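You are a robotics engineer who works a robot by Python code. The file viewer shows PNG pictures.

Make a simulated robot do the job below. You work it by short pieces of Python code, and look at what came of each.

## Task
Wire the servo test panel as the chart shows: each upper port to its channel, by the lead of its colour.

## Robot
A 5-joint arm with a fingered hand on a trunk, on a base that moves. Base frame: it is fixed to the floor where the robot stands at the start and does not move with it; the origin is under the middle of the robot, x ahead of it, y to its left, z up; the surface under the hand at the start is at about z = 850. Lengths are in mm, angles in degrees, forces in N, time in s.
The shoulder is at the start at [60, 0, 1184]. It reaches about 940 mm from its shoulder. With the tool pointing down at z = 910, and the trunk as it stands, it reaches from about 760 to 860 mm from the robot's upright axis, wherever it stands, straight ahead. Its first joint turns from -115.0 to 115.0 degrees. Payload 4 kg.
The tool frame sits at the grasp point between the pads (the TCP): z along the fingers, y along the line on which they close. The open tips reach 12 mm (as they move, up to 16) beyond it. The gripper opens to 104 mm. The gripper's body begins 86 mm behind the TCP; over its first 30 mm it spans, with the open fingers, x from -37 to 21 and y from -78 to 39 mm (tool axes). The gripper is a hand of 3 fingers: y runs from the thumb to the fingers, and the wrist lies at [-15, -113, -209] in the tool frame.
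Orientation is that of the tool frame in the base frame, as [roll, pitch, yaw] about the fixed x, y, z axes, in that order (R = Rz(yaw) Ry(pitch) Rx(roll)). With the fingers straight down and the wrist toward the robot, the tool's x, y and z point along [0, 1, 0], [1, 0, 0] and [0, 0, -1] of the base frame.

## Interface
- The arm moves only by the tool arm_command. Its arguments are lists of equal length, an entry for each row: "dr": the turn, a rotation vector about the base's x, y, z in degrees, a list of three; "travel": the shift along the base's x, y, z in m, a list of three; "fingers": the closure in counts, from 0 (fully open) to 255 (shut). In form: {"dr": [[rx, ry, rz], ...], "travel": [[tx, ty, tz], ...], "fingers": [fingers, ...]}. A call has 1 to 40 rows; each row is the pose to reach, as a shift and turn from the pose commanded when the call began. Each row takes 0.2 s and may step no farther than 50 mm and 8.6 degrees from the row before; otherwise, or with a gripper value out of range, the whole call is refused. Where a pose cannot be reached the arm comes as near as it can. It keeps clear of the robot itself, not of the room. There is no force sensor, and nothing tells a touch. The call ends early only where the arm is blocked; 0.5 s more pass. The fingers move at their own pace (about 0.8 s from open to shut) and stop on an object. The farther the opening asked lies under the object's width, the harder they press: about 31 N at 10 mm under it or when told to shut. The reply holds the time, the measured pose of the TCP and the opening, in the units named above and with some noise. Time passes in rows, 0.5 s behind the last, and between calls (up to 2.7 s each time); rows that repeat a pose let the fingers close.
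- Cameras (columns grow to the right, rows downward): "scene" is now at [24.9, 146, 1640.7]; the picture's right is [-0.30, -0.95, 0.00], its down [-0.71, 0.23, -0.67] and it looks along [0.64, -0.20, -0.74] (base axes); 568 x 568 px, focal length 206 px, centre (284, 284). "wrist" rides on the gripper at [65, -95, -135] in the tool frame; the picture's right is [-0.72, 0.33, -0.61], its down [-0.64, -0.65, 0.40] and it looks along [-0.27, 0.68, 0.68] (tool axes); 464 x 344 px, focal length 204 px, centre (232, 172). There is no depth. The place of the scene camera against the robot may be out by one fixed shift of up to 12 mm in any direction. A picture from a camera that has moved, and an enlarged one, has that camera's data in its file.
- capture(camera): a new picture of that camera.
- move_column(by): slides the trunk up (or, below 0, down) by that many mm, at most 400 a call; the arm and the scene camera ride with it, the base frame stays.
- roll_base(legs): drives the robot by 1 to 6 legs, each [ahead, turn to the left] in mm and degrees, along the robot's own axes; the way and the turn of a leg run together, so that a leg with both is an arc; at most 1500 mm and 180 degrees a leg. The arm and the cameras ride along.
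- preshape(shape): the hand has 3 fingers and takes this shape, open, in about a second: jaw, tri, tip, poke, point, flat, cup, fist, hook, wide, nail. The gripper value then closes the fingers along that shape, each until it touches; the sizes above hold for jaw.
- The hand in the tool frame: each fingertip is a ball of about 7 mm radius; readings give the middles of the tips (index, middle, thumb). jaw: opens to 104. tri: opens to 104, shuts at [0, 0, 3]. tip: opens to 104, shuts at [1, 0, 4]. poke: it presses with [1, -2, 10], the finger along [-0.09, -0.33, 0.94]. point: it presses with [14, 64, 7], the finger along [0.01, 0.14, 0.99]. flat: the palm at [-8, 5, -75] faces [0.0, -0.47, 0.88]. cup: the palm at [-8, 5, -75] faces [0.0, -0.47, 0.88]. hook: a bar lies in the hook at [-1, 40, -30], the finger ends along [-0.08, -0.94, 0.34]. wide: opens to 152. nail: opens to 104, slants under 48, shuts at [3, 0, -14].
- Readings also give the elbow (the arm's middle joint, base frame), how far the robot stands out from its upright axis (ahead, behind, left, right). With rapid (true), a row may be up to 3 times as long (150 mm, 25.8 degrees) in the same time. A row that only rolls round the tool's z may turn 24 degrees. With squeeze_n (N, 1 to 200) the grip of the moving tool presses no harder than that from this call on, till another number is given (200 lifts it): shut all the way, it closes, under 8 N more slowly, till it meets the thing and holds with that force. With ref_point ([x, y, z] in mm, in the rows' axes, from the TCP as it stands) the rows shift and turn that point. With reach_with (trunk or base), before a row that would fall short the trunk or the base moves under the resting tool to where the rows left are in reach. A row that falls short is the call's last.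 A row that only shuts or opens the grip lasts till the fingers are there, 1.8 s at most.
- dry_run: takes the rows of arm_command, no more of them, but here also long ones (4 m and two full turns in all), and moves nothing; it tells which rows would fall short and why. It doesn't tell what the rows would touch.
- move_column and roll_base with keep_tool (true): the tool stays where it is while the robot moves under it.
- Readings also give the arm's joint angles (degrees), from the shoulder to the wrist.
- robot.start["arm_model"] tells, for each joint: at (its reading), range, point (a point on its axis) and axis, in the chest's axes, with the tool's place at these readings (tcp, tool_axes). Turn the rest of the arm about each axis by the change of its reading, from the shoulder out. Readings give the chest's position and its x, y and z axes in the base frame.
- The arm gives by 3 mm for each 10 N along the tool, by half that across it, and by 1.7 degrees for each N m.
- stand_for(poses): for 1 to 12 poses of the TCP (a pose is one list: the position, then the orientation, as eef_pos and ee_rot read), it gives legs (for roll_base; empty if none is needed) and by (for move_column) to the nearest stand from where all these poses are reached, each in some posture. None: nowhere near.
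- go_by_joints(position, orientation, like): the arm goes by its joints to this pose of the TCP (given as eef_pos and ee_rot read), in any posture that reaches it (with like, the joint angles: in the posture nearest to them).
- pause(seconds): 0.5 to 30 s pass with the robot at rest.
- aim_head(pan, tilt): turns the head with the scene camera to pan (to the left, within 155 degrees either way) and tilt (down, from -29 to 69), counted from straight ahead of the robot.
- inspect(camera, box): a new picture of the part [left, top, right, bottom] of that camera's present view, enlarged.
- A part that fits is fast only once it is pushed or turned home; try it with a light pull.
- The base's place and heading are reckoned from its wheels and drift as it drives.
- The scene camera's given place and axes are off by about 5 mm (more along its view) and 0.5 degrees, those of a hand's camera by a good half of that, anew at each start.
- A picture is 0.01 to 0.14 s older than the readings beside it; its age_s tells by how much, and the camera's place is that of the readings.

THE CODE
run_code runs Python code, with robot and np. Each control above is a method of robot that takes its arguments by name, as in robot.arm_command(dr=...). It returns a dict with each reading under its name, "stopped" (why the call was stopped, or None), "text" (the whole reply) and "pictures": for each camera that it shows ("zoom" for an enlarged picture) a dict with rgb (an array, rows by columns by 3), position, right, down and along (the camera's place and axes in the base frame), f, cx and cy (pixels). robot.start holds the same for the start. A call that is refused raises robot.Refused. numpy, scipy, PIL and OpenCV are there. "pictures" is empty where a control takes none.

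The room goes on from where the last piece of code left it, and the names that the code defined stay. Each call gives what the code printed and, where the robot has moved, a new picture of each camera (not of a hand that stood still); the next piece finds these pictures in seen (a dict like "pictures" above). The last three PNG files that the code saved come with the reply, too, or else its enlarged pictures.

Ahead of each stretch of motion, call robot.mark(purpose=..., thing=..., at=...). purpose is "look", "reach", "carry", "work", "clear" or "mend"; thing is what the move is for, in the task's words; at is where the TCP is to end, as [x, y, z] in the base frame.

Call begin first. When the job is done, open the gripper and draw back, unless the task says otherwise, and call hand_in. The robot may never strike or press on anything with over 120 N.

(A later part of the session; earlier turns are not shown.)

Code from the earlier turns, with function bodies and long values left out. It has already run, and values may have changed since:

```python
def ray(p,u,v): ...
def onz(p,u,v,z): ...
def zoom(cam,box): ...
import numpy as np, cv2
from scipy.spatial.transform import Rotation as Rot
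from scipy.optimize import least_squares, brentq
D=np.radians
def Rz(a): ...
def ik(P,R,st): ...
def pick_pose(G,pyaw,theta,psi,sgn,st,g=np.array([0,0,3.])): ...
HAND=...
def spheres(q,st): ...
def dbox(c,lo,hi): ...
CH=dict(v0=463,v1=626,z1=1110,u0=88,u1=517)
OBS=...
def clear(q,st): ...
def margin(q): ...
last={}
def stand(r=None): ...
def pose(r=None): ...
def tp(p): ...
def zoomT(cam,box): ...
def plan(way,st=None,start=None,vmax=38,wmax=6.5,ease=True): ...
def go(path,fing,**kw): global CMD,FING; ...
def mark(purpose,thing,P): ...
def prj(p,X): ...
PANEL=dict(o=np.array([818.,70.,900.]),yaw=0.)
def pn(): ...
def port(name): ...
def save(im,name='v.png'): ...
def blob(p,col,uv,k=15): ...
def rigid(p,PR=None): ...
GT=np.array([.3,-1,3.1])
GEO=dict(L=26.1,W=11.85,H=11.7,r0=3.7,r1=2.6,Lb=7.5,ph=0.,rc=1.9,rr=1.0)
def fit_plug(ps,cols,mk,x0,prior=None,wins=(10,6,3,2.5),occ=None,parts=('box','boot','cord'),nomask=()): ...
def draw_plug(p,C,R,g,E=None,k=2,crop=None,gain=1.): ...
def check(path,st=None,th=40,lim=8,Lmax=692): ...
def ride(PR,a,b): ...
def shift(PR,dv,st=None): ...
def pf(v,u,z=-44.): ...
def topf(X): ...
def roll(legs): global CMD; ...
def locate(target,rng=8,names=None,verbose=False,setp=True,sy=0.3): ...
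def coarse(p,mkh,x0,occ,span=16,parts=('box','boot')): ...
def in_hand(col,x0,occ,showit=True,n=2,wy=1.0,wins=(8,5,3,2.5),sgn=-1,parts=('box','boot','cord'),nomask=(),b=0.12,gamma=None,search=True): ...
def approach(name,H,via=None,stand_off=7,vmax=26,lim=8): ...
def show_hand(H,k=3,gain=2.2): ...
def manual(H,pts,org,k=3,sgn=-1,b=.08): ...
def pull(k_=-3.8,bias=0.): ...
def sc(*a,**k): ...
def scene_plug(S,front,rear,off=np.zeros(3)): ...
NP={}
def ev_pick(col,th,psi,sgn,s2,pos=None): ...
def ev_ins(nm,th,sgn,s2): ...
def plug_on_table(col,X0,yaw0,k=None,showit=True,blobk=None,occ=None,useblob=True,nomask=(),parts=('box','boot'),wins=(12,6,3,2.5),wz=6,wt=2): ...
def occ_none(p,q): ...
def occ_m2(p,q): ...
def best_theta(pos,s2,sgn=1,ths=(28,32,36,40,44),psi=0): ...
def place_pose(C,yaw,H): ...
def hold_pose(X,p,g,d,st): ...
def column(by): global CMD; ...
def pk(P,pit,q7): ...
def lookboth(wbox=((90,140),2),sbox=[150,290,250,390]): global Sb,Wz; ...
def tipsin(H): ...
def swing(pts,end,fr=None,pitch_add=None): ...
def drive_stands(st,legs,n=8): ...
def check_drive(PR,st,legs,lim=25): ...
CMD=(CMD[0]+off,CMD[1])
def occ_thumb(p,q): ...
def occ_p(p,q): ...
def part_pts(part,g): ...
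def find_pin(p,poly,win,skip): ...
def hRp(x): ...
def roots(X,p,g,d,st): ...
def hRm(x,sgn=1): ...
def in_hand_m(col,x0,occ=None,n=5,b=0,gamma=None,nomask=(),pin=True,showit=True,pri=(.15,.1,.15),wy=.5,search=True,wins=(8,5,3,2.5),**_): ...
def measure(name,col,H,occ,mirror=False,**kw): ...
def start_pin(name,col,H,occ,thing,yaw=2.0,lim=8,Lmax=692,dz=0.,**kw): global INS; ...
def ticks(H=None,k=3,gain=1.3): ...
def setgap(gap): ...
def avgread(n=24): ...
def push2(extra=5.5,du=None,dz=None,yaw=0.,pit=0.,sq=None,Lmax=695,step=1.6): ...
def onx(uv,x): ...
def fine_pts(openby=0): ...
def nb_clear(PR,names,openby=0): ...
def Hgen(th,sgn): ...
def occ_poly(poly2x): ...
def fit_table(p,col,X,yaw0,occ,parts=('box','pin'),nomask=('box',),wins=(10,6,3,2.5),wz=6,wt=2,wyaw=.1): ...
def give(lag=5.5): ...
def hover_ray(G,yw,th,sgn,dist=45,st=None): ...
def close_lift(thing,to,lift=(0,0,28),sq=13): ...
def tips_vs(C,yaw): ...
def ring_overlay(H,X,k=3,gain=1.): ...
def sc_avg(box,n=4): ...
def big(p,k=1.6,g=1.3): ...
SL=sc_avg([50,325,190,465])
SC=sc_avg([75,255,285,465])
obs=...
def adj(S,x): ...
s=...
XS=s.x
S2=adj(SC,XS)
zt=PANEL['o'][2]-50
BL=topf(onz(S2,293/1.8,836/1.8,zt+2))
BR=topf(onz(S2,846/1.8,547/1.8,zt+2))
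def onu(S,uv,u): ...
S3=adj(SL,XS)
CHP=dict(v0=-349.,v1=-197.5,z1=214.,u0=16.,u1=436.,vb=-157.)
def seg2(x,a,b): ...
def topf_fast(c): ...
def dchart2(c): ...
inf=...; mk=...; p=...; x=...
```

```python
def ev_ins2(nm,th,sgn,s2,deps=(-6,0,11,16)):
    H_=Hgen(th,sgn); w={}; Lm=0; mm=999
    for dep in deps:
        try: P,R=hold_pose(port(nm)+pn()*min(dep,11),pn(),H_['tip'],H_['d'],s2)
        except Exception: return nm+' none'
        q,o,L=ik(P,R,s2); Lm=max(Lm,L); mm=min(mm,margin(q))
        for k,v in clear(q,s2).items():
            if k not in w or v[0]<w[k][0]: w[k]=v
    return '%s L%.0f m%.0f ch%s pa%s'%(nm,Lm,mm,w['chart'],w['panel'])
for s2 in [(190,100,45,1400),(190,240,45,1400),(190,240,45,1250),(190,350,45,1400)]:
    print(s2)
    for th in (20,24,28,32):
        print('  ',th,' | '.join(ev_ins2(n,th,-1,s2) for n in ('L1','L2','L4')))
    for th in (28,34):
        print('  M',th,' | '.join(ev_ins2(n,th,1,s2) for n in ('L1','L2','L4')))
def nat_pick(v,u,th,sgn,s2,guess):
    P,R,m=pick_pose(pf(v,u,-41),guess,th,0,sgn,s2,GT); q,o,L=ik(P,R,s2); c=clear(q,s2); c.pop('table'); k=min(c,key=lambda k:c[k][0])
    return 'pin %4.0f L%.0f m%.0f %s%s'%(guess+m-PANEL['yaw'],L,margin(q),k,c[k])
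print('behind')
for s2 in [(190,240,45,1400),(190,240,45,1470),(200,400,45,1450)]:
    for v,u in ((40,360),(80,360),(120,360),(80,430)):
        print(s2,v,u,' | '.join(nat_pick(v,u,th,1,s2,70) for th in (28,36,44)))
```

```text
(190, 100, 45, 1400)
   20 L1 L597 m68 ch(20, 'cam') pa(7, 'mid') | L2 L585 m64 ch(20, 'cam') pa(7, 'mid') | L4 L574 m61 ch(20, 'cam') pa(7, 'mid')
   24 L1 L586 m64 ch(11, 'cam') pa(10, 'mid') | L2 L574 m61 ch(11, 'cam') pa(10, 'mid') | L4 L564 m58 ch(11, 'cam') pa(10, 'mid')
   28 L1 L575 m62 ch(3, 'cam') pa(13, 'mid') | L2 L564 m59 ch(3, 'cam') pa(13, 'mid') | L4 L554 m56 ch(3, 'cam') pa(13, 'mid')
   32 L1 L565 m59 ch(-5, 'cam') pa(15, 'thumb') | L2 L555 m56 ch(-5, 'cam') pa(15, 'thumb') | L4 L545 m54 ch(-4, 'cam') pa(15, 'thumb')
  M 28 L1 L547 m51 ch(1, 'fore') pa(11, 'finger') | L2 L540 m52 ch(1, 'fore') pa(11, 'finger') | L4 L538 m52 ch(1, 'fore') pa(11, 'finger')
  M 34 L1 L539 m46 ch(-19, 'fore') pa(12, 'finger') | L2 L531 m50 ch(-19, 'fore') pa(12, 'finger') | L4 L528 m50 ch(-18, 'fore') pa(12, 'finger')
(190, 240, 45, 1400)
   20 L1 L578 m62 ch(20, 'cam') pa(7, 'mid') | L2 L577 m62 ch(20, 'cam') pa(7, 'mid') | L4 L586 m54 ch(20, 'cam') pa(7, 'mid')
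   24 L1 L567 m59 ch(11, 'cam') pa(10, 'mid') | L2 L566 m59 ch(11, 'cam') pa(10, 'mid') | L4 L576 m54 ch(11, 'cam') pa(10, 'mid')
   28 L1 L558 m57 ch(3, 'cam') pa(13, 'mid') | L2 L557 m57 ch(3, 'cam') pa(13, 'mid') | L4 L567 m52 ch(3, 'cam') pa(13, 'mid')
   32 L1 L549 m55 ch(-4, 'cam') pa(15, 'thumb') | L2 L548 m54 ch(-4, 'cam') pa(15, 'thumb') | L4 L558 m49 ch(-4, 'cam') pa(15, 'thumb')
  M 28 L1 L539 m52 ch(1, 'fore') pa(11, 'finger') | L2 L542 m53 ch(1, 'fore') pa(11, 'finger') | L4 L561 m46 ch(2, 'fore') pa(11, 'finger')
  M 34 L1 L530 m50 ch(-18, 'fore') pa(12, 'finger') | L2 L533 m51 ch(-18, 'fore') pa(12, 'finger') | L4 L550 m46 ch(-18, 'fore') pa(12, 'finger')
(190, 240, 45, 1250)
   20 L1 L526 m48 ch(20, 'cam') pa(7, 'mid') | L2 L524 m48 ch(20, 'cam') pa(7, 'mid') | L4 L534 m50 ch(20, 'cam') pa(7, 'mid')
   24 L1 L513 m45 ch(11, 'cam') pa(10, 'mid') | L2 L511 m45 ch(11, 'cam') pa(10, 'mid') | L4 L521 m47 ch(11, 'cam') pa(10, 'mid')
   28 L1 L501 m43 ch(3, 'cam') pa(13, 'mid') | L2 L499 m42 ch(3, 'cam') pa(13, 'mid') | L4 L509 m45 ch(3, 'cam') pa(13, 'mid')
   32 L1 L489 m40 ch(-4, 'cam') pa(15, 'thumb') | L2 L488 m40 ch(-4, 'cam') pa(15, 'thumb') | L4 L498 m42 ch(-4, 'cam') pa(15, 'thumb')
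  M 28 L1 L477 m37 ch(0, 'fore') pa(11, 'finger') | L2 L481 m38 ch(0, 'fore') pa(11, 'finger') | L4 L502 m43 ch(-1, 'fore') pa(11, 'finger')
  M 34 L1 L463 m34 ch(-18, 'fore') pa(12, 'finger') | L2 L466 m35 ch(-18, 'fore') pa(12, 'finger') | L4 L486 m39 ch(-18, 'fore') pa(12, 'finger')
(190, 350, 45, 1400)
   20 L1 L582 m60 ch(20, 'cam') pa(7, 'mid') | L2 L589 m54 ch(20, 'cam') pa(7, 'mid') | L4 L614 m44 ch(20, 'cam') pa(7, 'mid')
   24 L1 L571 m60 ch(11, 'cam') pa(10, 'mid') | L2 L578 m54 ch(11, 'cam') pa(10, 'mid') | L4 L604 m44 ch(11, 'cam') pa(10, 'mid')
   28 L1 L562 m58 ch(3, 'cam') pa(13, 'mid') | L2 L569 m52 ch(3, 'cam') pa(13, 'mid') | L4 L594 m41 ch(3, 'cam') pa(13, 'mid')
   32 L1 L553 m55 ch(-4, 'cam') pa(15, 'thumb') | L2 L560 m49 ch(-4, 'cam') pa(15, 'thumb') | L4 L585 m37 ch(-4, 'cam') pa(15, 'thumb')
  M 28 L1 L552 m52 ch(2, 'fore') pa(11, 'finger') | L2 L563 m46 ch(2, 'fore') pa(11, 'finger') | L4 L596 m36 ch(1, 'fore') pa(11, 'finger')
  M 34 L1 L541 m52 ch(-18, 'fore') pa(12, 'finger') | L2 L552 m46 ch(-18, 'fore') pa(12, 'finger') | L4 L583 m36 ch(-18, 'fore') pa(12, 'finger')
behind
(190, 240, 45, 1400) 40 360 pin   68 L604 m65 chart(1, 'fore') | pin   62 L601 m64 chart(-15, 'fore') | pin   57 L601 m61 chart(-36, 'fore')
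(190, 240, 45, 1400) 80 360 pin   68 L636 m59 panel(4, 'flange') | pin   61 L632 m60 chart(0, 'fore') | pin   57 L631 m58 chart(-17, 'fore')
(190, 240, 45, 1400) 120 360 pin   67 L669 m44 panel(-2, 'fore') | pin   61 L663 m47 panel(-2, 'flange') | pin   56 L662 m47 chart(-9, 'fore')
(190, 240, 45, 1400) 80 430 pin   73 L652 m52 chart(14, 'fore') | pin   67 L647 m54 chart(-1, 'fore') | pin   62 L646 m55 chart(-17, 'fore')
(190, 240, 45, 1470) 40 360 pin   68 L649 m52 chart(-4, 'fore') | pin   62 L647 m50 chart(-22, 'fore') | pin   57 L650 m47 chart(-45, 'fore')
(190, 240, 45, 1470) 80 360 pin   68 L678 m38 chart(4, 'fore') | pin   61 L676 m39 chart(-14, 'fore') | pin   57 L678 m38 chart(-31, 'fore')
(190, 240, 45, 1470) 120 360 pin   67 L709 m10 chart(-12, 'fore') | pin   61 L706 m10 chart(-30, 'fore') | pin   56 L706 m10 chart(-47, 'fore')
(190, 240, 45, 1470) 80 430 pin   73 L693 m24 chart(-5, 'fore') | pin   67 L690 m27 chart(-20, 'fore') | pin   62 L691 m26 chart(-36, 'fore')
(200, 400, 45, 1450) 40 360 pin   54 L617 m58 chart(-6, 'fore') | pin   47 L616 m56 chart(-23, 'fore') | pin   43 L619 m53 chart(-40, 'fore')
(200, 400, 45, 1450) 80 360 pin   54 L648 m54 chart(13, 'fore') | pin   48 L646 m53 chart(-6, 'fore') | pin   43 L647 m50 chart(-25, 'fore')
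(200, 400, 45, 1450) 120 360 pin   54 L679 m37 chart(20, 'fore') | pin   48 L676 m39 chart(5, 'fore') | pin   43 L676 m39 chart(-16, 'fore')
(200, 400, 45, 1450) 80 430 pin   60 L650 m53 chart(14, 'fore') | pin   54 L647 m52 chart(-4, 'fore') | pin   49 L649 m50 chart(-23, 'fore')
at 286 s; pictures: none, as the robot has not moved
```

```python
for s2 in [(195,130,55,1250),(195,170,55,1250),(195,170,55,1330),(195,210,55,1300),(230,170,55,1300)]:
    print(s2)
    for th in (26,30):
        print('  ',th,' | '.join(ev_pick(c,th,0,-1,s2) for c in 'vgr'))
    print('   v psi',' | '.join('%d/%d '%(th,ps)+ev_pick('v',th,ps,-1,s2) for th,ps in ((26,-6),(40,0),(44,0))))
    for v,u in ((-287,-80),(-290,-150),(-330,-40)):
        print('   tail',v,u,' | '.join('%d '%th+nat_pick(v,u,th,1,s2,205) for th in (32,44)),'| -x',nat_pick(v,u,28,-1,s2,260))
    print('   y',' | '.join(ev_pick('y',th,0,1,s2) for th in (32,44)))
    print('   U',' | '.join(ev_ins2(n,th,1,s2) for n,th in (('U1',32),('U1',44),('U4',32),('U4',44))),'| -x',ev_ins2('U2',34,-1,s2))
```

```text
(195, 130, 55, 1250)
   26 v mis   1.0 L 628 mar  30 chart (0, 'knuckle') | g mis   1.1 L 651 mar  25 wall (52, 'fore') | r mis  -0.8 L 703 mar   3 wall (9, 'fore')
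   30 v mis   3.9 L 637 mar  27 chart (1, 'knuckle') | g mis   4.1 L 660 mar  21 wall (47, 'fore') | r mis   2.2 L 713 mar   1 wall (12, 'fore')
   v psi 26/-6 v mis  -1.4 L 648 mar  22 chart (7, 'knuckle') | 40/0 v mis  10.0 L 663 mar  16 chart (14, 'knuckle') | 44/0 v mis  11.9 L 674 mar  11 chart (18, 'mid')
   tail -287 -80 32 pin  209 L558 m30 chart(45, 'knuckle') | 44 pin  202 L593 m30 chart(48, 'fore') | -x pin  272 L287 m3 chart(28, 'palm')
   tail -290 -150 32 pin  199 L595 m20 panel(84, 'fore') | 44 pin  192 L630 m20 panel(62, 'fore') | -x pin  263 L317 m9 chart(55, 'cam')
   tail -330 -40 32 pin  212 L505 m33 chart(-9, 'palm') | 44 pin  205 L541 m34 chart(-3, 'knuckle') | -x pin  275 L249 m-4 chart(2, 'palm')
   y y mis   2.7 L 526 mar  17 chart (80, 'knuckle') | y mis  -4.4 L 562 mar  17 chart (84, 'knuckle')
   U U1 L452 m32 ch(29, 'flange') pa(12, 'finger') | U1 L423 m26 ch(1, 'flange') pa(15, 'finger') | U4 L452 m32 ch(31, 'flange') pa(12, 'finger') | U4 L421 m26 ch(2, 'flange') pa(15, 'finger') | -x U2 L472 m36 ch(9, 'cam') pa(16, 'finger')
(195, 170, 55, 1250)
   26 v mis  -2.3 L 598 mar  31 chart (-1, 'knuckle') | g mis  -1.4 L 618 mar  31 wall (55, 'fore') | r mis  -3.1 L 670 mar  20 wall (8, 'fore')
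   30 v mis   0.6 L 607 mar  33 chart (-1, 'knuckle') | g mis   1.5 L 627 mar  29 wall (51, 'fore') | r mis  -0.0 L 679 mar  15 wall (4, 'fore')
   v psi 26/-6 v mis  -4.7 L 618 mar  27 chart (6, 'knuckle') | 40/0 v mis   6.6 L 634 mar  23 chart (11, 'knuckle') | 44/0 v mis   8.5 L 645 mar  19 chart (16, 'mid')
   tail -287 -80 32 pin  203 L580 m24 chart(49, 'knuckle') | 44 pin  196 L615 m25 chart(49, 'fore') | -x pin  267 L305 m6 chart(26, 'palm')
   tail -290 -150 32 pin  195 L621 m16 panel(90, 'fore') | 44 pin  188 L656 m16 panel(68, 'fore') | -x pin  259 L340 m12 chart(44, 'cam')
   tail -330 -40 32 pin  205 L526 m26 chart(-2, 'palm') | 44 pin  198 L562 m27 chart(3, 'knuckle') | -x pin  268 L263 m-1 chart(0, 'palm')
   y y mis  -2.3 L 554 mar  12 chart (84, 'knuckle') | y mis  -9.5 L 590 mar  12 chart (89, 'knuckle')
   U U1 L449 m31 ch(29, 'flange') pa(12, 'finger') | U1 L420 m25 ch(1, 'flange') pa(15, 'finger') | U4 L459 m33 ch(31, 'flange') pa(12, 'finger') | U4 L428 m27 ch(2, 'flange') pa(15, 'finger') | -x U2 L468 m35 ch(10, 'cam') pa(16, 'finger')
(195, 170, 55, 1330)
   26 v mis  -2.3 L 628 mar  31 chart (-1, 'knuckle') | g mis  -1.4 L 648 mar  31 wall (55, 'fore') | r mis  -3.1 L 697 mar  13 wall (8, 'fore')
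   30 v mis   0.6 L 638 mar  34 chart (-1, 'knuckle') | g mis   1.5 L 657 mar  29 wall (51, 'fore') | r mis  -0.0 L 707 mar   8 wall (10, 'fore')
   v psi 26/-6 v mis  -4.7 L 649 mar  27 chart (6, 'knuckle') | 40/0 v mis   6.6 L 666 mar  23 chart (11, 'knuckle') | 44/0 v mis   8.5 L 677 mar  17 chart (16, 'mid')
   tail -287 -80 32 pin  203 L614 m24 chart(49, 'knuckle') | 44 pin  196 L652 m25 chart(49, 'fore') | -x pin  267 L362 m17 chart(26, 'palm')
   tail -290 -150 32 pin  195 L653 m16 panel(90, 'fore') | 44 pin  188 L690 m13 panel(68, 'fore') | -x pin  259 L392 m12 chart(44, 'cam')
   tail -330 -40 32 pin  205 L564 m26 chart(-2, 'palm') | 44 pin  198 L602 m27 chart(3, 'knuckle') | -x pin  268 L327 m11 chart(0, 'palm')
   y y mis  -2.3 L 591 mar  12 chart (84, 'knuckle') | y mis  -9.5 L 628 mar  12 chart (89, 'knuckle')
   U U1 L464 m35 ch(29, 'flange') pa(12, 'finger') | U1 L440 m30 ch(1, 'flange') pa(15, 'finger') | U4 L473 m36 ch(31, 'flange') pa(12, 'finger') | U4 L447 m31 ch(2, 'flange') pa(15, 'finger') | -x U2 L481 m38 ch(10, 'cam') pa(16, 'finger')
(195, 210, 55, 1300)
   26 v mis  -6.2 L 589 mar  31 chart (-2, 'knuckle') | g mis  -4.4 L 604 mar  31 chart (57, 'knuckle') | r mis  -5.7 L 654 mar  29 wall (12, 'fore')
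   30 v mis  -3.2 L 598 mar  36 chart (-2, 'knuckle') | g mis  -1.5 L 614 mar  36 wall (56, 'fore') | r mis  -2.7 L 664 mar  24 wall (8, 'fore')
   v psi 26/-6 v mis  -8.5 L 610 mar  27 chart (4, 'knuckle') | 40/0 v mis   2.7 L 625 mar  30 chart (8, 'knuckle') | 44/0 v mis   4.6 L 637 mar  26 chart (14, 'mid')
   tail -287 -80 32 pin  199 L624 m19 chart(52, 'knuckle') | 44 pin  191 L660 m20 chart(44, 'fore') | -x pin  262 L358 m16 chart(24, 'palm')
   tail -290 -150 32 pin  191 L668 m12 panel(95, 'fore') | 44 pin  184 L703 m1 chart(75, 'fore') | -x pin  255 L394 m9 chart(35, 'cam')
   tail -330 -40 32 pin  200 L571 m20 chart(1, 'knuckle') | 44 pin  192 L608 m21 chart(9, 'knuckle') | -x pin  263 L318 m9 chart(-1, 'palm')
   y y mis  -6.6 L 605 mar   7 chart (87, 'knuckle') | y mis -13.8 L 641 mar   8 chart (92, 'knuckle')
   U U1 L456 m33 ch(30, 'flange') pa(12, 'finger') | U1 L430 m27 ch(1, 'flange') pa(15, 'finger') | U4 L475 m37 ch(31, 'flange') pa(12, 'finger') | U4 L447 m31 ch(2, 'flange') pa(15, 'finger') | -x U2 L473 m36 ch(10, 'cam') pa(16, 'finger')
(230, 170, 55, 1300)
   26 v mis   1.4 L 596 mar  31 chart (0, 'knuckle') | g mis   2.5 L 620 mar  31 wall (50, 'fore') | r mis   0.4 L 670 mar  24 wall (3, 'fore')
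   30 v mis   4.3 L 606 mar  36 chart (1, 'knuckle') | g mis   5.4 L 629 mar  33 wall (45, 'fore') | r mis   3.4 L 680 mar  19 wall (-2, 'fore')
   v psi 26/-6 v mis  -1.0 L 617 mar  27 chart (7, 'knuckle') | 40/0 v mis  10.2 L 633 mar  28 chart (14, 'knuckle') | 44/0 v mis  12.1 L 645 mar  24 chart (19, 'mid')
   tail -287 -80 32 pin  200 L577 m21 chart(51, 'knuckle') | 44 pin  193 L613 m21 chart(56, 'mid') | -x pin  263 L322 m10 chart(25, 'palm')
   tail -290 -150 32 pin  191 L619 m12 panel(95, 'fore') | 44 pin  184 L655 m13 panel(74, 'fore') | -x pin  255 L354 m9 chart(35, 'cam')
   tail -330 -40 32 pin  202 L525 m23 chart(0, 'knuckle') | 44 pin  195 L563 m23 chart(7, 'knuckle') | -x pin  264 L288 m3 chart(-1, 'palm')
   y y mis  -6.8 L 558 mar   7 chart (87, 'knuckle') | y mis -13.9 L 595 mar   8 chart (92, 'knuckle')
   U U1 L423 m26 ch(29, 'flange') pa(12, 'finger') | U1 L398 m21 ch(1, 'flange') pa(15, 'finger') | U4 L433 m28 ch(31, 'flange') pa(12, 'finger') | U4 L405 m22 ch(2, 'flange') pa(15, 'finger') | -x U2 L440 m29 ch(10, 'cam') pa(16, 'finger')
at 286 s; pictures: none, as the robot has not moved
```

```python
a=shift(CMD,pn()*1.5); b=shift(a,-a[1][:,2]*22)
end=pk((625,-40,1215),195,112)
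way=swing([(735,-135,1065),(680,-100,1150)],end,fr=[.08,.55])+[end]
path=[a,a]+plan([b]+way,start=a,vmax=40,wmax=7.6); check(path)
print([nb_clear(PR,['U7','U9'],4) for PR in path[1:6]])
legs=[[0,57],[158,0],[0,-32]]
check_drive(end,stand(),legs)
mark("clear","pink plug",end[0]); go(path,194)
S=sc_avg([195,265,305,375]); save(big(S,1.7),'s.png')
```

```text
rows 13 joint margin 24.0 Lmax 488 end q [ 42.4  12.8 103.6  78.6 112. ] {'panel': (12, 'finger'), 'servos': (20, 'finger')}
[{'U7': (30, 41), 'U9': (8, 9)}, {'U7': (42, 49), 'U9': (12, 14)}, {'U7': (71, 72), 'U9': (30, 30)}, {'U7': (101, 100), 'U9': (61, 58)}, {'U7': (125, 124), 'U9': (95, 92)}]
drive ends [ 190.7  185.4   50.3 1250.8] axis-leg min 434 max u 185 {}
t 288.7 stopped None stand [ 169.1   28.9   25.3 1250.9] tcp [ 623.3  -40.6 1215.6] q [ 42.5  12.5 104.1  78.3 111.8] open 24.7
  off cmd [-1.7 -0.6  0.6] [-0.  -0.1  0. ]
at 289 s; pictures: scene, wrist, s.png
```

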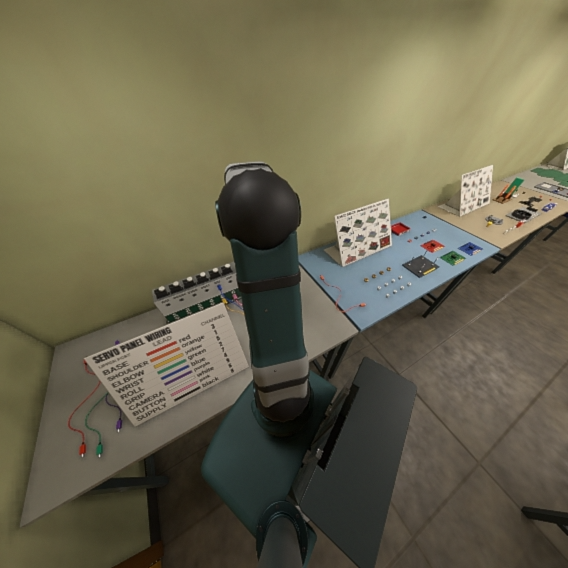

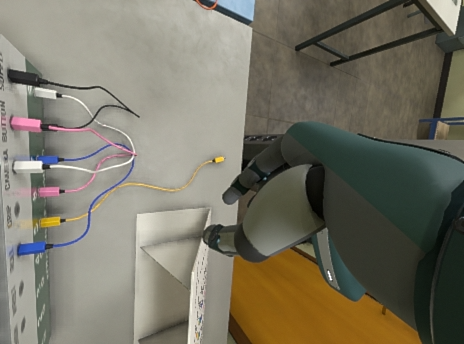

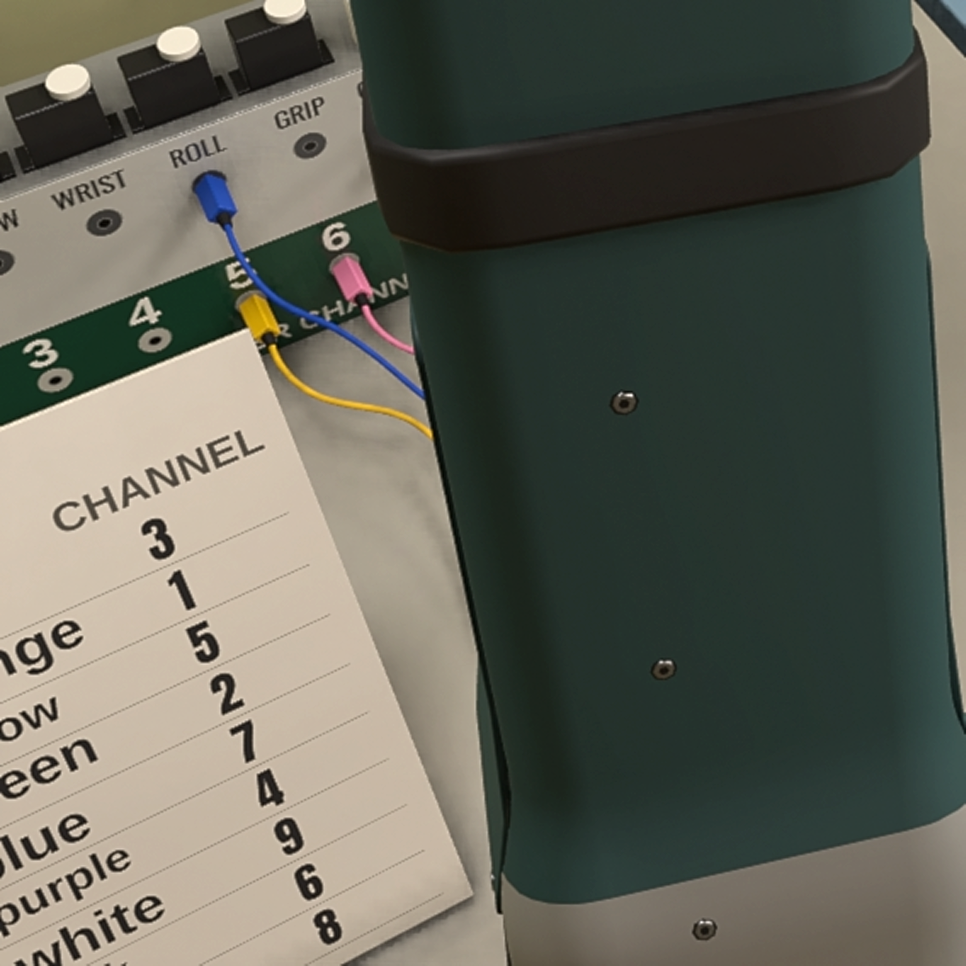

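```python
def w_avg(box,n=3):
    ps=[rigid(zoom('wrist',box)) for _ in range(n)]; p=dict(ps[0]); p['rgb']=np.mean([q['rgb'].astype(float) for q in ps],0).round().astype(np.uint8); return p
def grid(p,k=2,z=-50,vs=range(-450,1,50),us=range(-350,451,50),g=1.):
    im=np.ascontiguousarray(big(p,k,g).astype(np.uint8))
    for v in vs:
        for u in us:
            X=pf(v,u,z)
            if (X-p['position'])@p['along']<50: continue
            c=prj(p,X)*k
            if 0<c[0]<im.shape[1] and 0<c[1]<im.shape[0]:
                c=tuple(int(a) for a in c); cv2.circle(im,c,2,(255,0,0),-1)
                if v%100==0 and u%100==0: cv2.putText(im,'%d,%d'%(v,u),(c[0]+3,c[1]-3),0,.4,(200,0,0),1)
    return im
locate('U5',verbose=False)
WA=w_avg([0,50,250,235]); save(grid(WA,2.4),'a.png')
WB=w_avg([90,195,290,344]); save(grid(WB,2.4),'b.png')
ims=[sc('U5','b',k=5),sc('U7','w',nomask=('box','cord'),k=5),sc('U8','p',k=5),sc('U9','k',nomask=('box','boot','cord'),k=5)]
save(np.concatenate([cv2.resize(i,(300,300)) for i in ims],1),'seat.png')
```

```text
locate U5 U3U4U5U6U9 [808.79, 58.14, 998.63, -0.05, 0.0, -0.97] moved [-1.68, -1.08, -0.71] sd [0.07, 0.09, 0.21] res 0.2
seat U5 b gap 0.34 [0.1, 0.0, -1.0, 1.4, 47.3] 181 178
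seat U7 w gap 0.34 [-0.1, 0.0, 2.1, 1.2, 41.2] 193 188
seat U8 p gap 0.31 [0.3, 0.0, -2.5, 2.5, -47.2] 178 171
seat U9 k gap 0.28 [0.2, -0.1, -0.3, 2.7, -63.2] 211 207
at 289 s; pictures: a.png, b.png, seat.png
```

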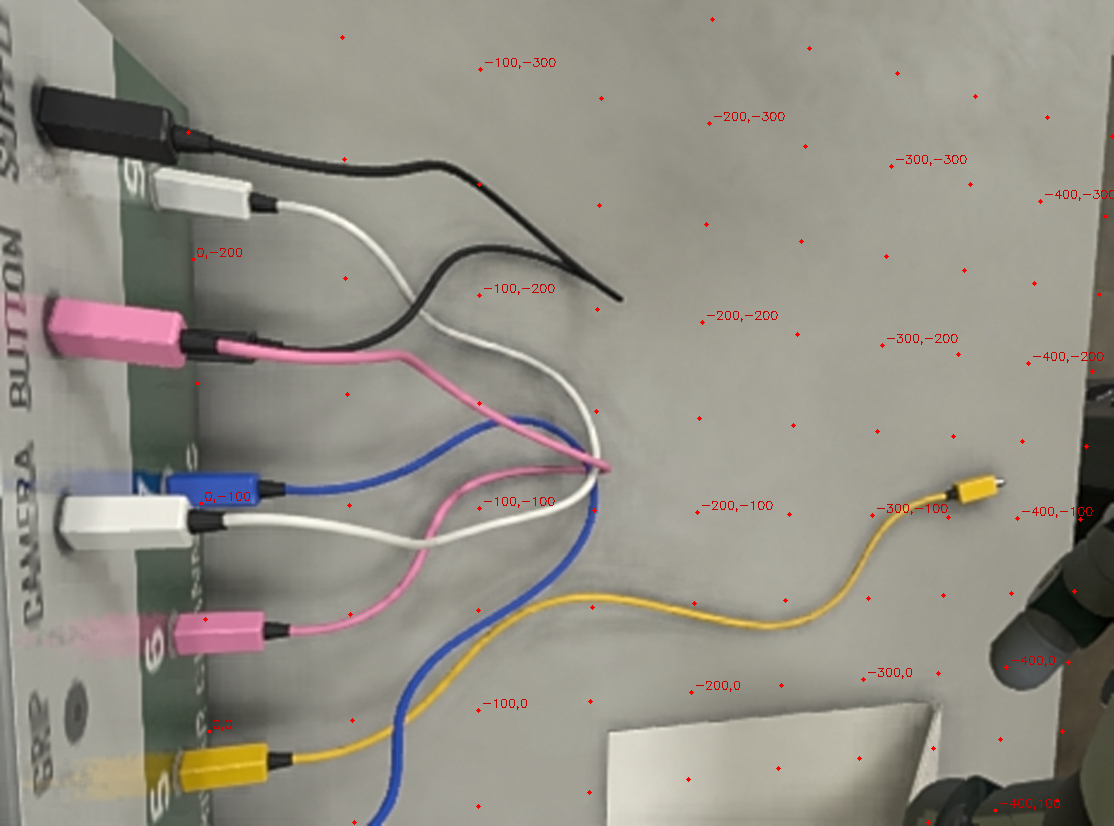

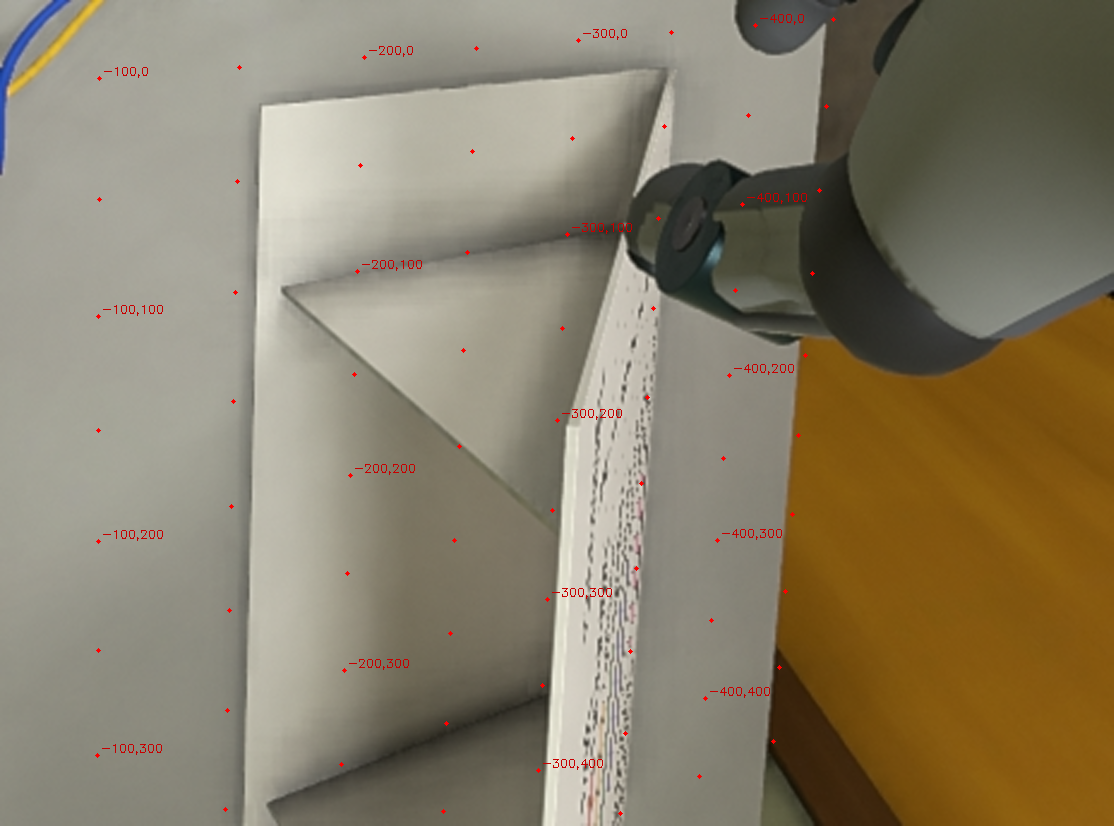

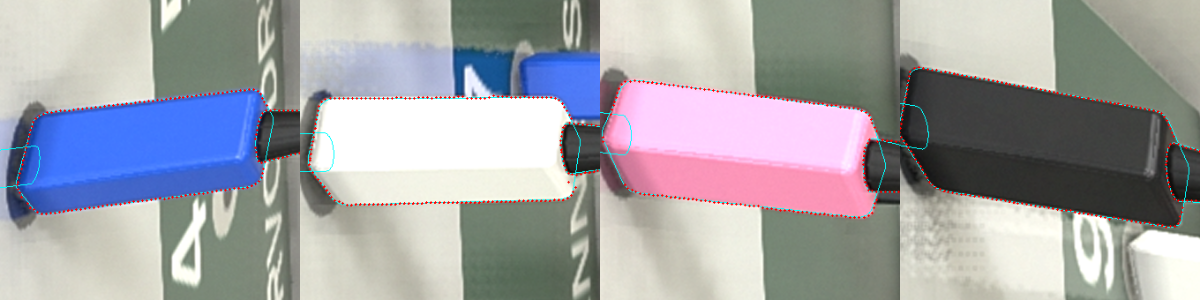

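```python
k=2.4
print('gusset foot',topf(onz(WB,283/k,288/k,PANEL['o'][2]-47)),topf(onz(WB,268/k,803/k,PANEL['o'][2]-47)))
print('gusset edge',onu(WB,(555/k,530/k),100),onu(WB,(420/k,410/k),100))
print('TR',onu(WB,(567/k,425/k),16),onu(WB,(581/k,425/k),16),[topf(onz(WB,567/k,425/k,PANEL['o'][2]+z)) for z in (210,214)],topf(onz(WB,545/k,820/k,PANEL['o'][2]+212)))
print('foot',topf(onz(WB,262/k,105/k,PANEL['o'][2]-47)),topf(onz(WB,668/k,68/k,PANEL['o'][2]-47)))
def dchart3(c):
    p=topf_fast(c); x=np.array([p[0],p[2]]); A,B=(CHP['v0']+2,-50),(CHP['v1']+1,CHP['z1']-1)
    du=max(0,CHP['u0']-p[1],p[1]-CHP['u1']); d=np.hypot(max(0,seg2(x,A,B)-2.5),du)
    E,Tp=(-170,-50),(-222,168)
    ins=(x[1]+50)<(x[0]-A[0])*(B[1]+50)/(B[0]-A[0]) and (x[1]+50)<(E[0]-x[0])*218/52
    d2=0 if ins else min(seg2(x,E,Tp),seg2(x,A,Tp))
    return min(d,np.hypot(d2,max(0,min(abs(p[1]-100),abs(p[1]-352))-2)))
OBS['chart']=dchart3
def body_clear(PR,names,st=None):
    st=st or stand(); q=ik(*PR,st)[0]; sp=spheres(q,st); out={}
    for nm in names:
        A=port(nm); segs=[(A-pn()*t,8.) for t in (4,12,20)]+[(A-pn()*t,4.) for t in (28,33)]; cord=[(A-pn()*(34+t)-[0,0,t*t/90],2.) for t in (5,15,25,35,50)]
        f=lambda S_:min((round(np.linalg.norm(c-a)-r-ra),n) for c,r,n in sp for a,ra in S_)
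        out[nm]=(f(segs),f(cord))
    return out
s2=(191,185,50,1250)
for th in (20,24,28,32,36,40):
    H_=Hgen(th,-1); PR=hold_pose(port('L2')+pn()*11,pn(),H_['tip'],H_['d'],s2)
    print(th,' | '.join(ev_ins2(n,th,-1,s2) for n in ('L1','L2','L4','U2')),body_clear(PR,['U1','U2','U3'],s2))
```

```text
gusset foot [-168.6  100.2  -47. ] [-167.3  352.4  -47. ]
gusset edge [-223.   100.   146.4] [-200.2  100.    65.8]
TR [-197.    16.   215.2] [-200.1   16.   216.6] [array([-199.1,   19.7,  210. ]), array([-197.5,   16.8,  214. ])] [-198.3  128.9  212. ]
foot [-158.7   16.3  -47. ] [-348.1   17.6  -47. ]
20 L1 L530 m50 ch(47, 'fore') pa(7, 'mid') | L2 L525 m48 ch(46, 'fore') pa(7, 'mid') | L4 L527 m49 ch(45, 'fore') pa(7, 'mid') | U2 L512 m45 ch(42, 'cam') pa(7, 'mid') {'U1': ((-20, 'palm'), (-21, 'palm')), 'U2': ((4, 'thumb'), (5, 'thumb')), 'U3': ((49, 'thumb'), (53, 'thumb'))}
24 L1 L517 m46 ch(35, 'fore') pa(10, 'mid') | L2 L512 m45 ch(34, 'fore') pa(10, 'mid') | L4 L514 m46 ch(33, 'fore') pa(10, 'mid') | U2 L498 m42 ch(32, 'cam') pa(10, 'mid') {'U1': ((-14, 'palm'), (-21, 'palm')), 'U2': ((6, 'thumb'), (5, 'thumb')), 'U3': ((50, 'thumb'), (52, 'thumb'))}
28 L1 L505 m44 ch(23, 'fore') pa(13, 'mid') | L2 L500 m42 ch(23, 'fore') pa(13, 'mid') | L4 L502 m43 ch(20, 'fore') pa(13, 'mid') | U2 L484 m39 ch(23, 'cam') pa(13, 'mid') {'U1': ((-7, 'palm'), (-21, 'palm')), 'U2': ((9, 'thumb'), (4, 'thumb')), 'U3': ((52, 'thumb'), (52, 'thumb'))}
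32 L1 L493 m41 ch(11, 'fore') pa(15, 'thumb') | L2 L488 m40 ch(11, 'fore') pa(15, 'thumb') | L4 L491 m40 ch(8, 'fore') pa(15, 'thumb') | U2 L471 m36 ch(13, 'cam') pa(15, 'thumb') {'U1': ((0, 'palm'), (-19, 'palm')), 'U2': ((13, 'thumb'), (4, 'thumb')), 'U3': ((54, 'thumb'), (51, 'thumb'))}
36 L1 L482 m39 ch(0, 'fore') pa(16, 'finger') | L2 L478 m37 ch(-1, 'fore') pa(16, 'finger') | L4 L480 m38 ch(-4, 'fore') pa(16, 'finger') | U2 L459 m33 ch(5, 'cam') pa(16, 'finger') {'U1': ((7, 'palm'), (-20, 'palm')), 'U2': ((17, 'thumb'), (3, 'thumb')), 'U3': ((55, 'thumb'), (51, 'thumb'))}
40 L1 L473 m36 ch(-11, 'fore') pa(17, 'finger') | L2 L468 m35 ch(-12, 'fore') pa(17, 'finger') | L4 L471 m36 ch(-16, 'fore') pa(17, 'finger') | U2 L447 m31 ch(-3, 'cam') pa(17, 'finger') {'U1': ((15, 'palm'), (-17, 'palm')), 'U2': ((21, 'thumb'), (3, 'thumb')), 'U3': ((57, 'thumb'), (50, 'thumb'))}
at 289 s; pictures: none, as the robot has not moved
```

```python
NP['y']=(topf(onz(WA,977/2.4,488/2.4,PANEL['o'][2]-42))[:2],193); print(NP['y'])
check_drive(CMD,stand(),legs)
mark("reach","left leads (purple, green, red)",ride(CMD,stand(),drive_stands(stand(),legs)[-1])[0])
roll(legs); print(CMD[0],pose()[0])
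```

```text
(array([-364.5, -119.5]), 193)
drive ends [ 190.2  185.5   50.3 1250.9] axis-leg min 434 max u 185 {}
t 294.3 stopped None stand [ 189.8  186.2   50.4 1252.2] tcp [ 629.4  316.4 1216.9] q [ 42.5  12.5 104.   78.4 112. ] open 24.7
[ 632.   316.7 1215. ] [ 629.4  316.4 1216.9]
at 294 s; pictures: scene, wrist
```

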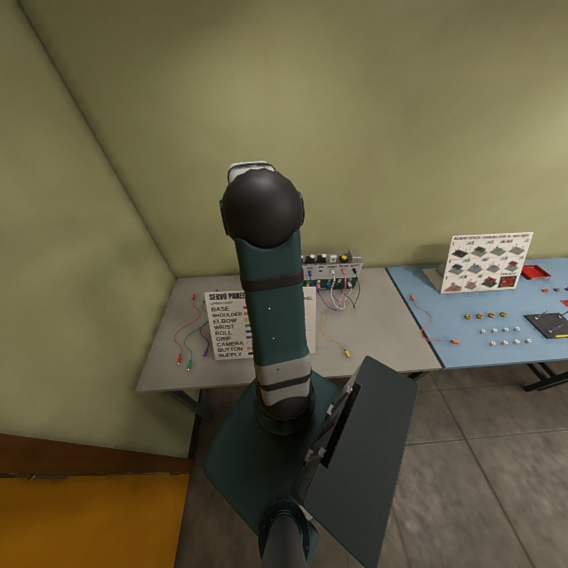

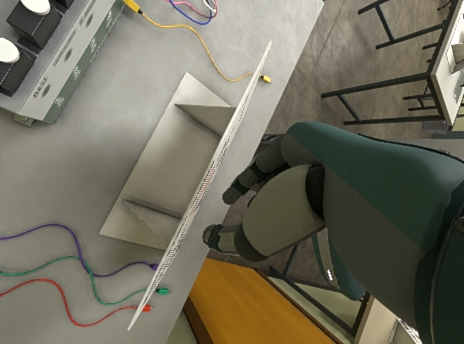

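```python
locate('L1',rng=14,verbose=True,names=['L1','L2','L3','L4','U1','U2','U3','U4'])
WC=w_avg([0,205,180,339]); save(grid(WC,2.3,vs=range(-400,101,50),us=range(350,701,50)),'a.png')
WD=w_avg([40,225,120,284]); save(big(WD,2,1.2),'b.png')
S=sc_avg([160,275,230,375]); save(big(S,1.8),'s.png')
```

```text
L1 [ 61.5 101.7] [812.55, 279.34, 898.97] r 8.95 sc 0.81 inl 34 True
L2 [78.2 74.3] [811.62, 224.66, 900.38] r 8.93 sc 0.82 inl 36 True
L3 [94.3 47.9] [810.7, 170.12, 901.35] r 8.93 sc 0.82 inl 36 True
L4 [109.9  22.4] [809.78, 115.95, 902.55] r 8.94 sc 0.81 inl 36 True
U1 [47.1 90.2] [812.56, 279.46, 1000.15] r 9.06 sc 0.88 inl 63 True
U2 [69.3 54.4] [811.63, 224.88, 1001.07] r 8.91 sc 0.90 inl 49 True
U3 [90.6 20.3] [810.71, 170.62, 1001.94] r 8.95 sc 0.90 inl 57 True
locate L1 L1L2L3L4U1U2U3 [812.68, 279.31, 898.47, -0.02, 0.15, -0.77] moved [0.15, 1.2, -0.16] sd [0.13, 0.14, 0.4] res 0.1
at 294 s; pictures: a.png, b.png, s.png
```

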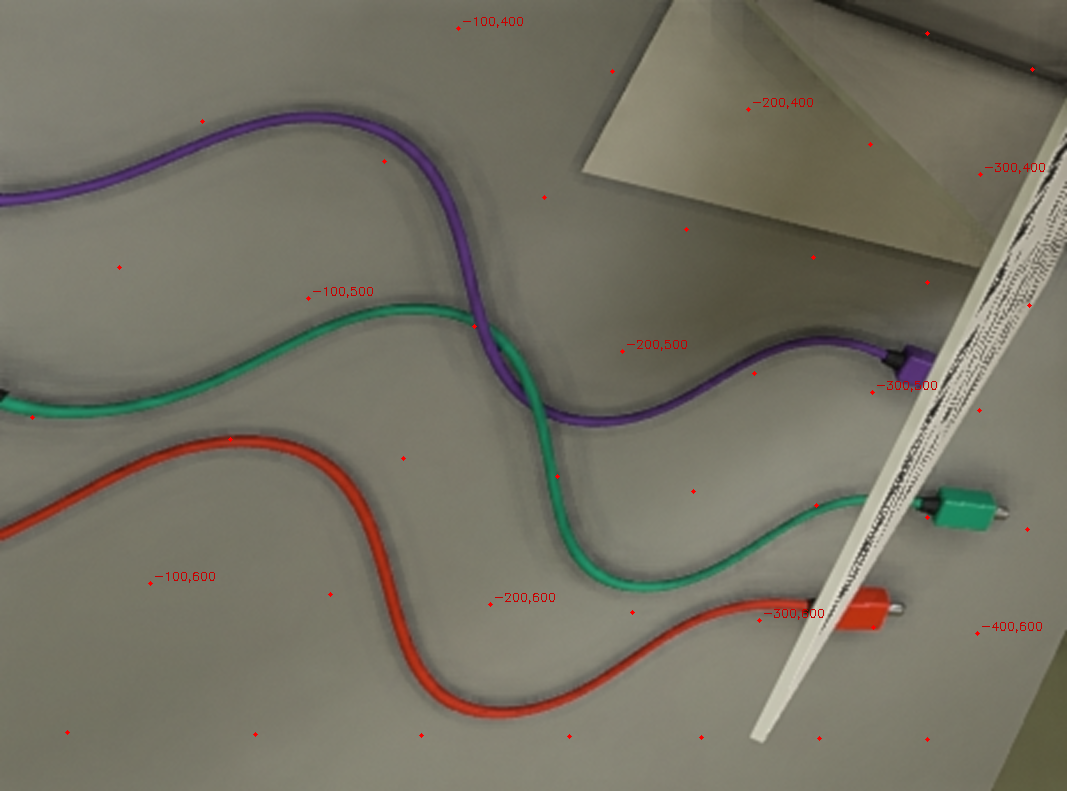

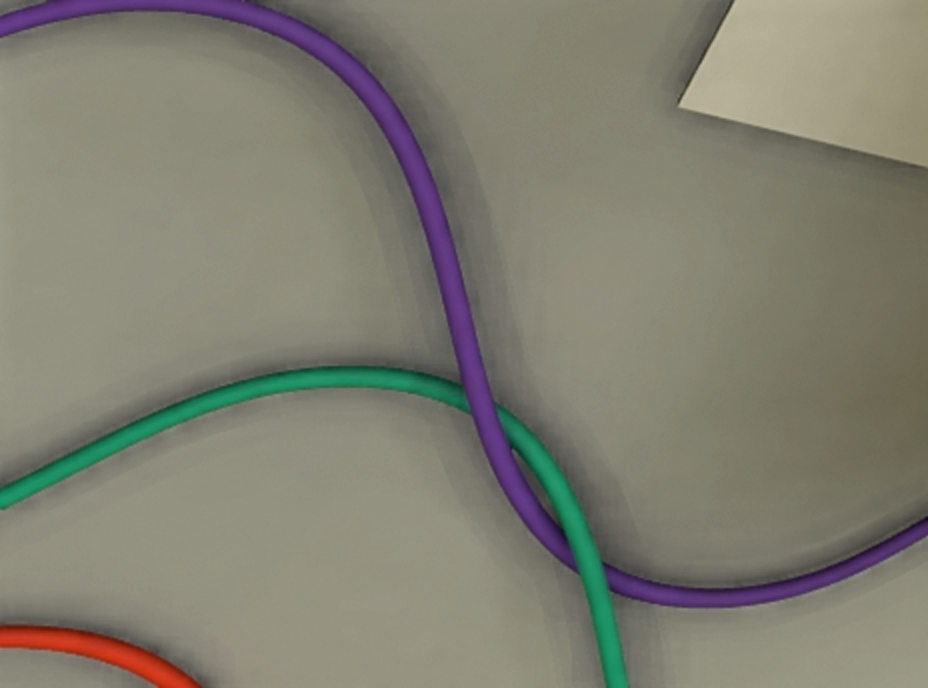

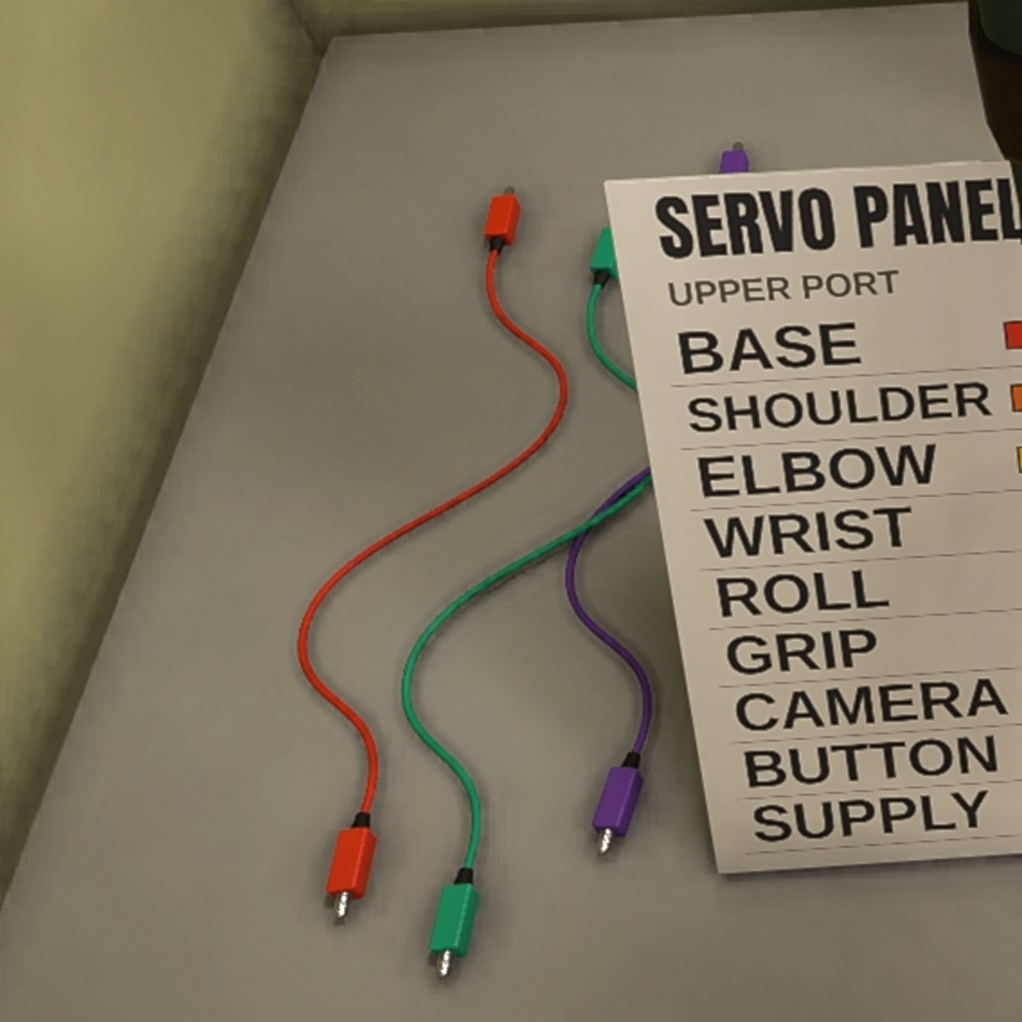

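```python
S4=adj(S,XS); print(S['rgb'].shape)
k=1.8
print('table corner',onz(S4,330/k,37/k,zt),'left edge',onz(S4,2/k,905/k,zt),'back',onz(S4,965/k,3/k,zt))
print('BL',topf(onz(S4,720/k,873/k,zt+2)),'green',scene_plug(S4,(443/k,976/k),(465/k,870/k)),NP['g'])
F=tp(seen['scene']); F=adj(F,XS)
def onv(S,uv,v):
    o,d=ray(S,*uv); return o+d*(v-o[0])/d[0]
print('wall corner',[onv(F,uv,985).round(0) for uv in ((20,2),(100,143),(172,272))])
print('floor line',[onz(F,*uv,0).round(0) for uv in ((193,455),(189,475),(177,565))])
S5=sc_avg([130,380,260,567],2); save(big(S5,1.5,1.5),'s.png'); S5=adj(S5,XS)
for th in (28,31,34): print(th,ev_pick('g',th,0,-1,stand()))
```

```text
(568, 568, 3)
table corner [974.5 781.2 849.3] left edge [485.5 788.8 849.3] back [968.8 427.1 849.3]
BL [-343.8  435.   -47.1] green (array([-355.5,  537.7]), np.float64(-178.680718417206)) (array([-362.8,  538.1]), np.float64(180.58014145629915))
wall corner [array([ 985.,  793., 1794.]), array([ 985.,  792., 1509.]), array([985., 796., 894.])]
floor line [array([231., 817.,   0.]), array([137., 822.,   0.]), array([-195.,  810.,    0.])]
28 g mis  -1.1 L 608 mar  33 wall (57, 'fore')
31 g mis   1.0 L 615 mar  31 wall (54, 'fore')
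34 g mis   2.9 L 623 mar  28 wall (50, 'fore')
at 294 s; pictures: s.png
```

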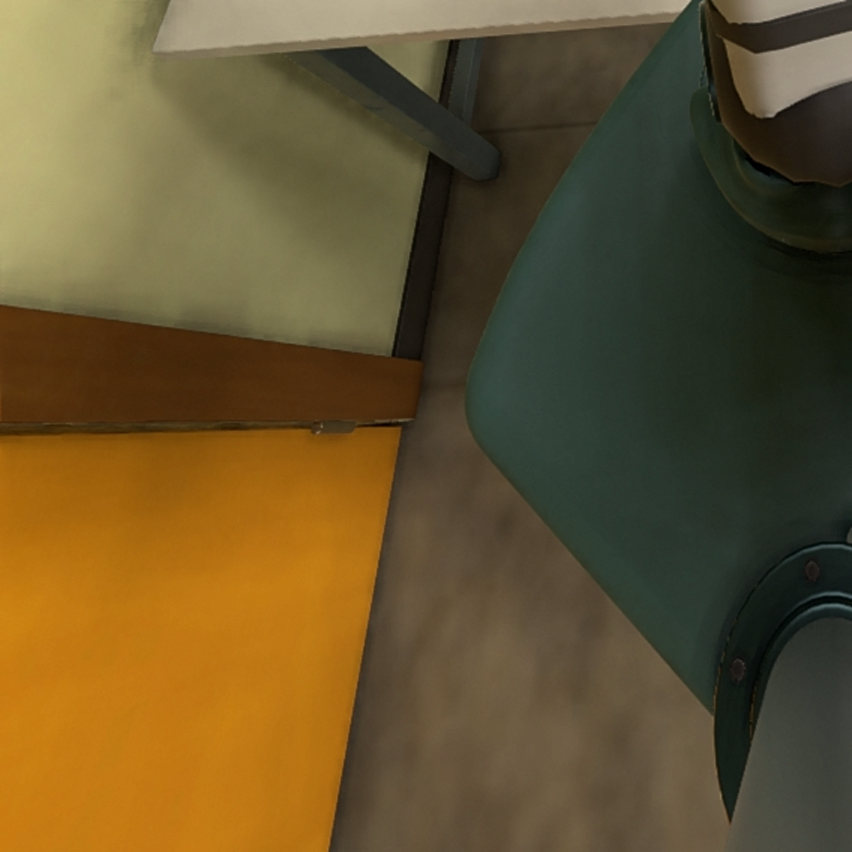

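```python
OBS['wall']=lambda c:min((806 if c[0]>260 else 790)-c[1],985-c[0])
(v,u),yw=NP['g']; yw+=PANEL['yaw']; G=pf(v+2,u,-44)
hov=pick_pose(G+np.array([0,0,38]),yw,31,0,-1,stand(),GT)[:2]
way=swing([(575,470,1190),(500,580,1070),(462,600,960)],hov,fr=[.25,.6,.88])+[hov]
path=plan(way,vmax=40,wmax=7.6); check(path,lim=20)
mark("reach","green lead's near plug",hov[0]); go(path,199)
Cg,yg=plug_on_table('g',G,yw)
```

```text
rows 16 joint margin 29.6 Lmax 606 end q [ -5.9  69.5  71.9  85.4 135. ] {}
t 298.0 stopped None stand [ 189.7  186.1   50.4 1252.2] tcp [457.  601.2 894.5] q [ -5.7  69.3  72.2  85.1 134.9] open 23.3
  off cmd [-0.5 -0.1 -0.8] [ 0.2  0.  -0.1]
plug g [454.15, 602.41, 178.85, 0.43, -0.49, -0.17] 141 129 0.31 panel frame [-362.8  538.3  -43.6]
at 298 s; pictures: scene, wrist, plug.png
```

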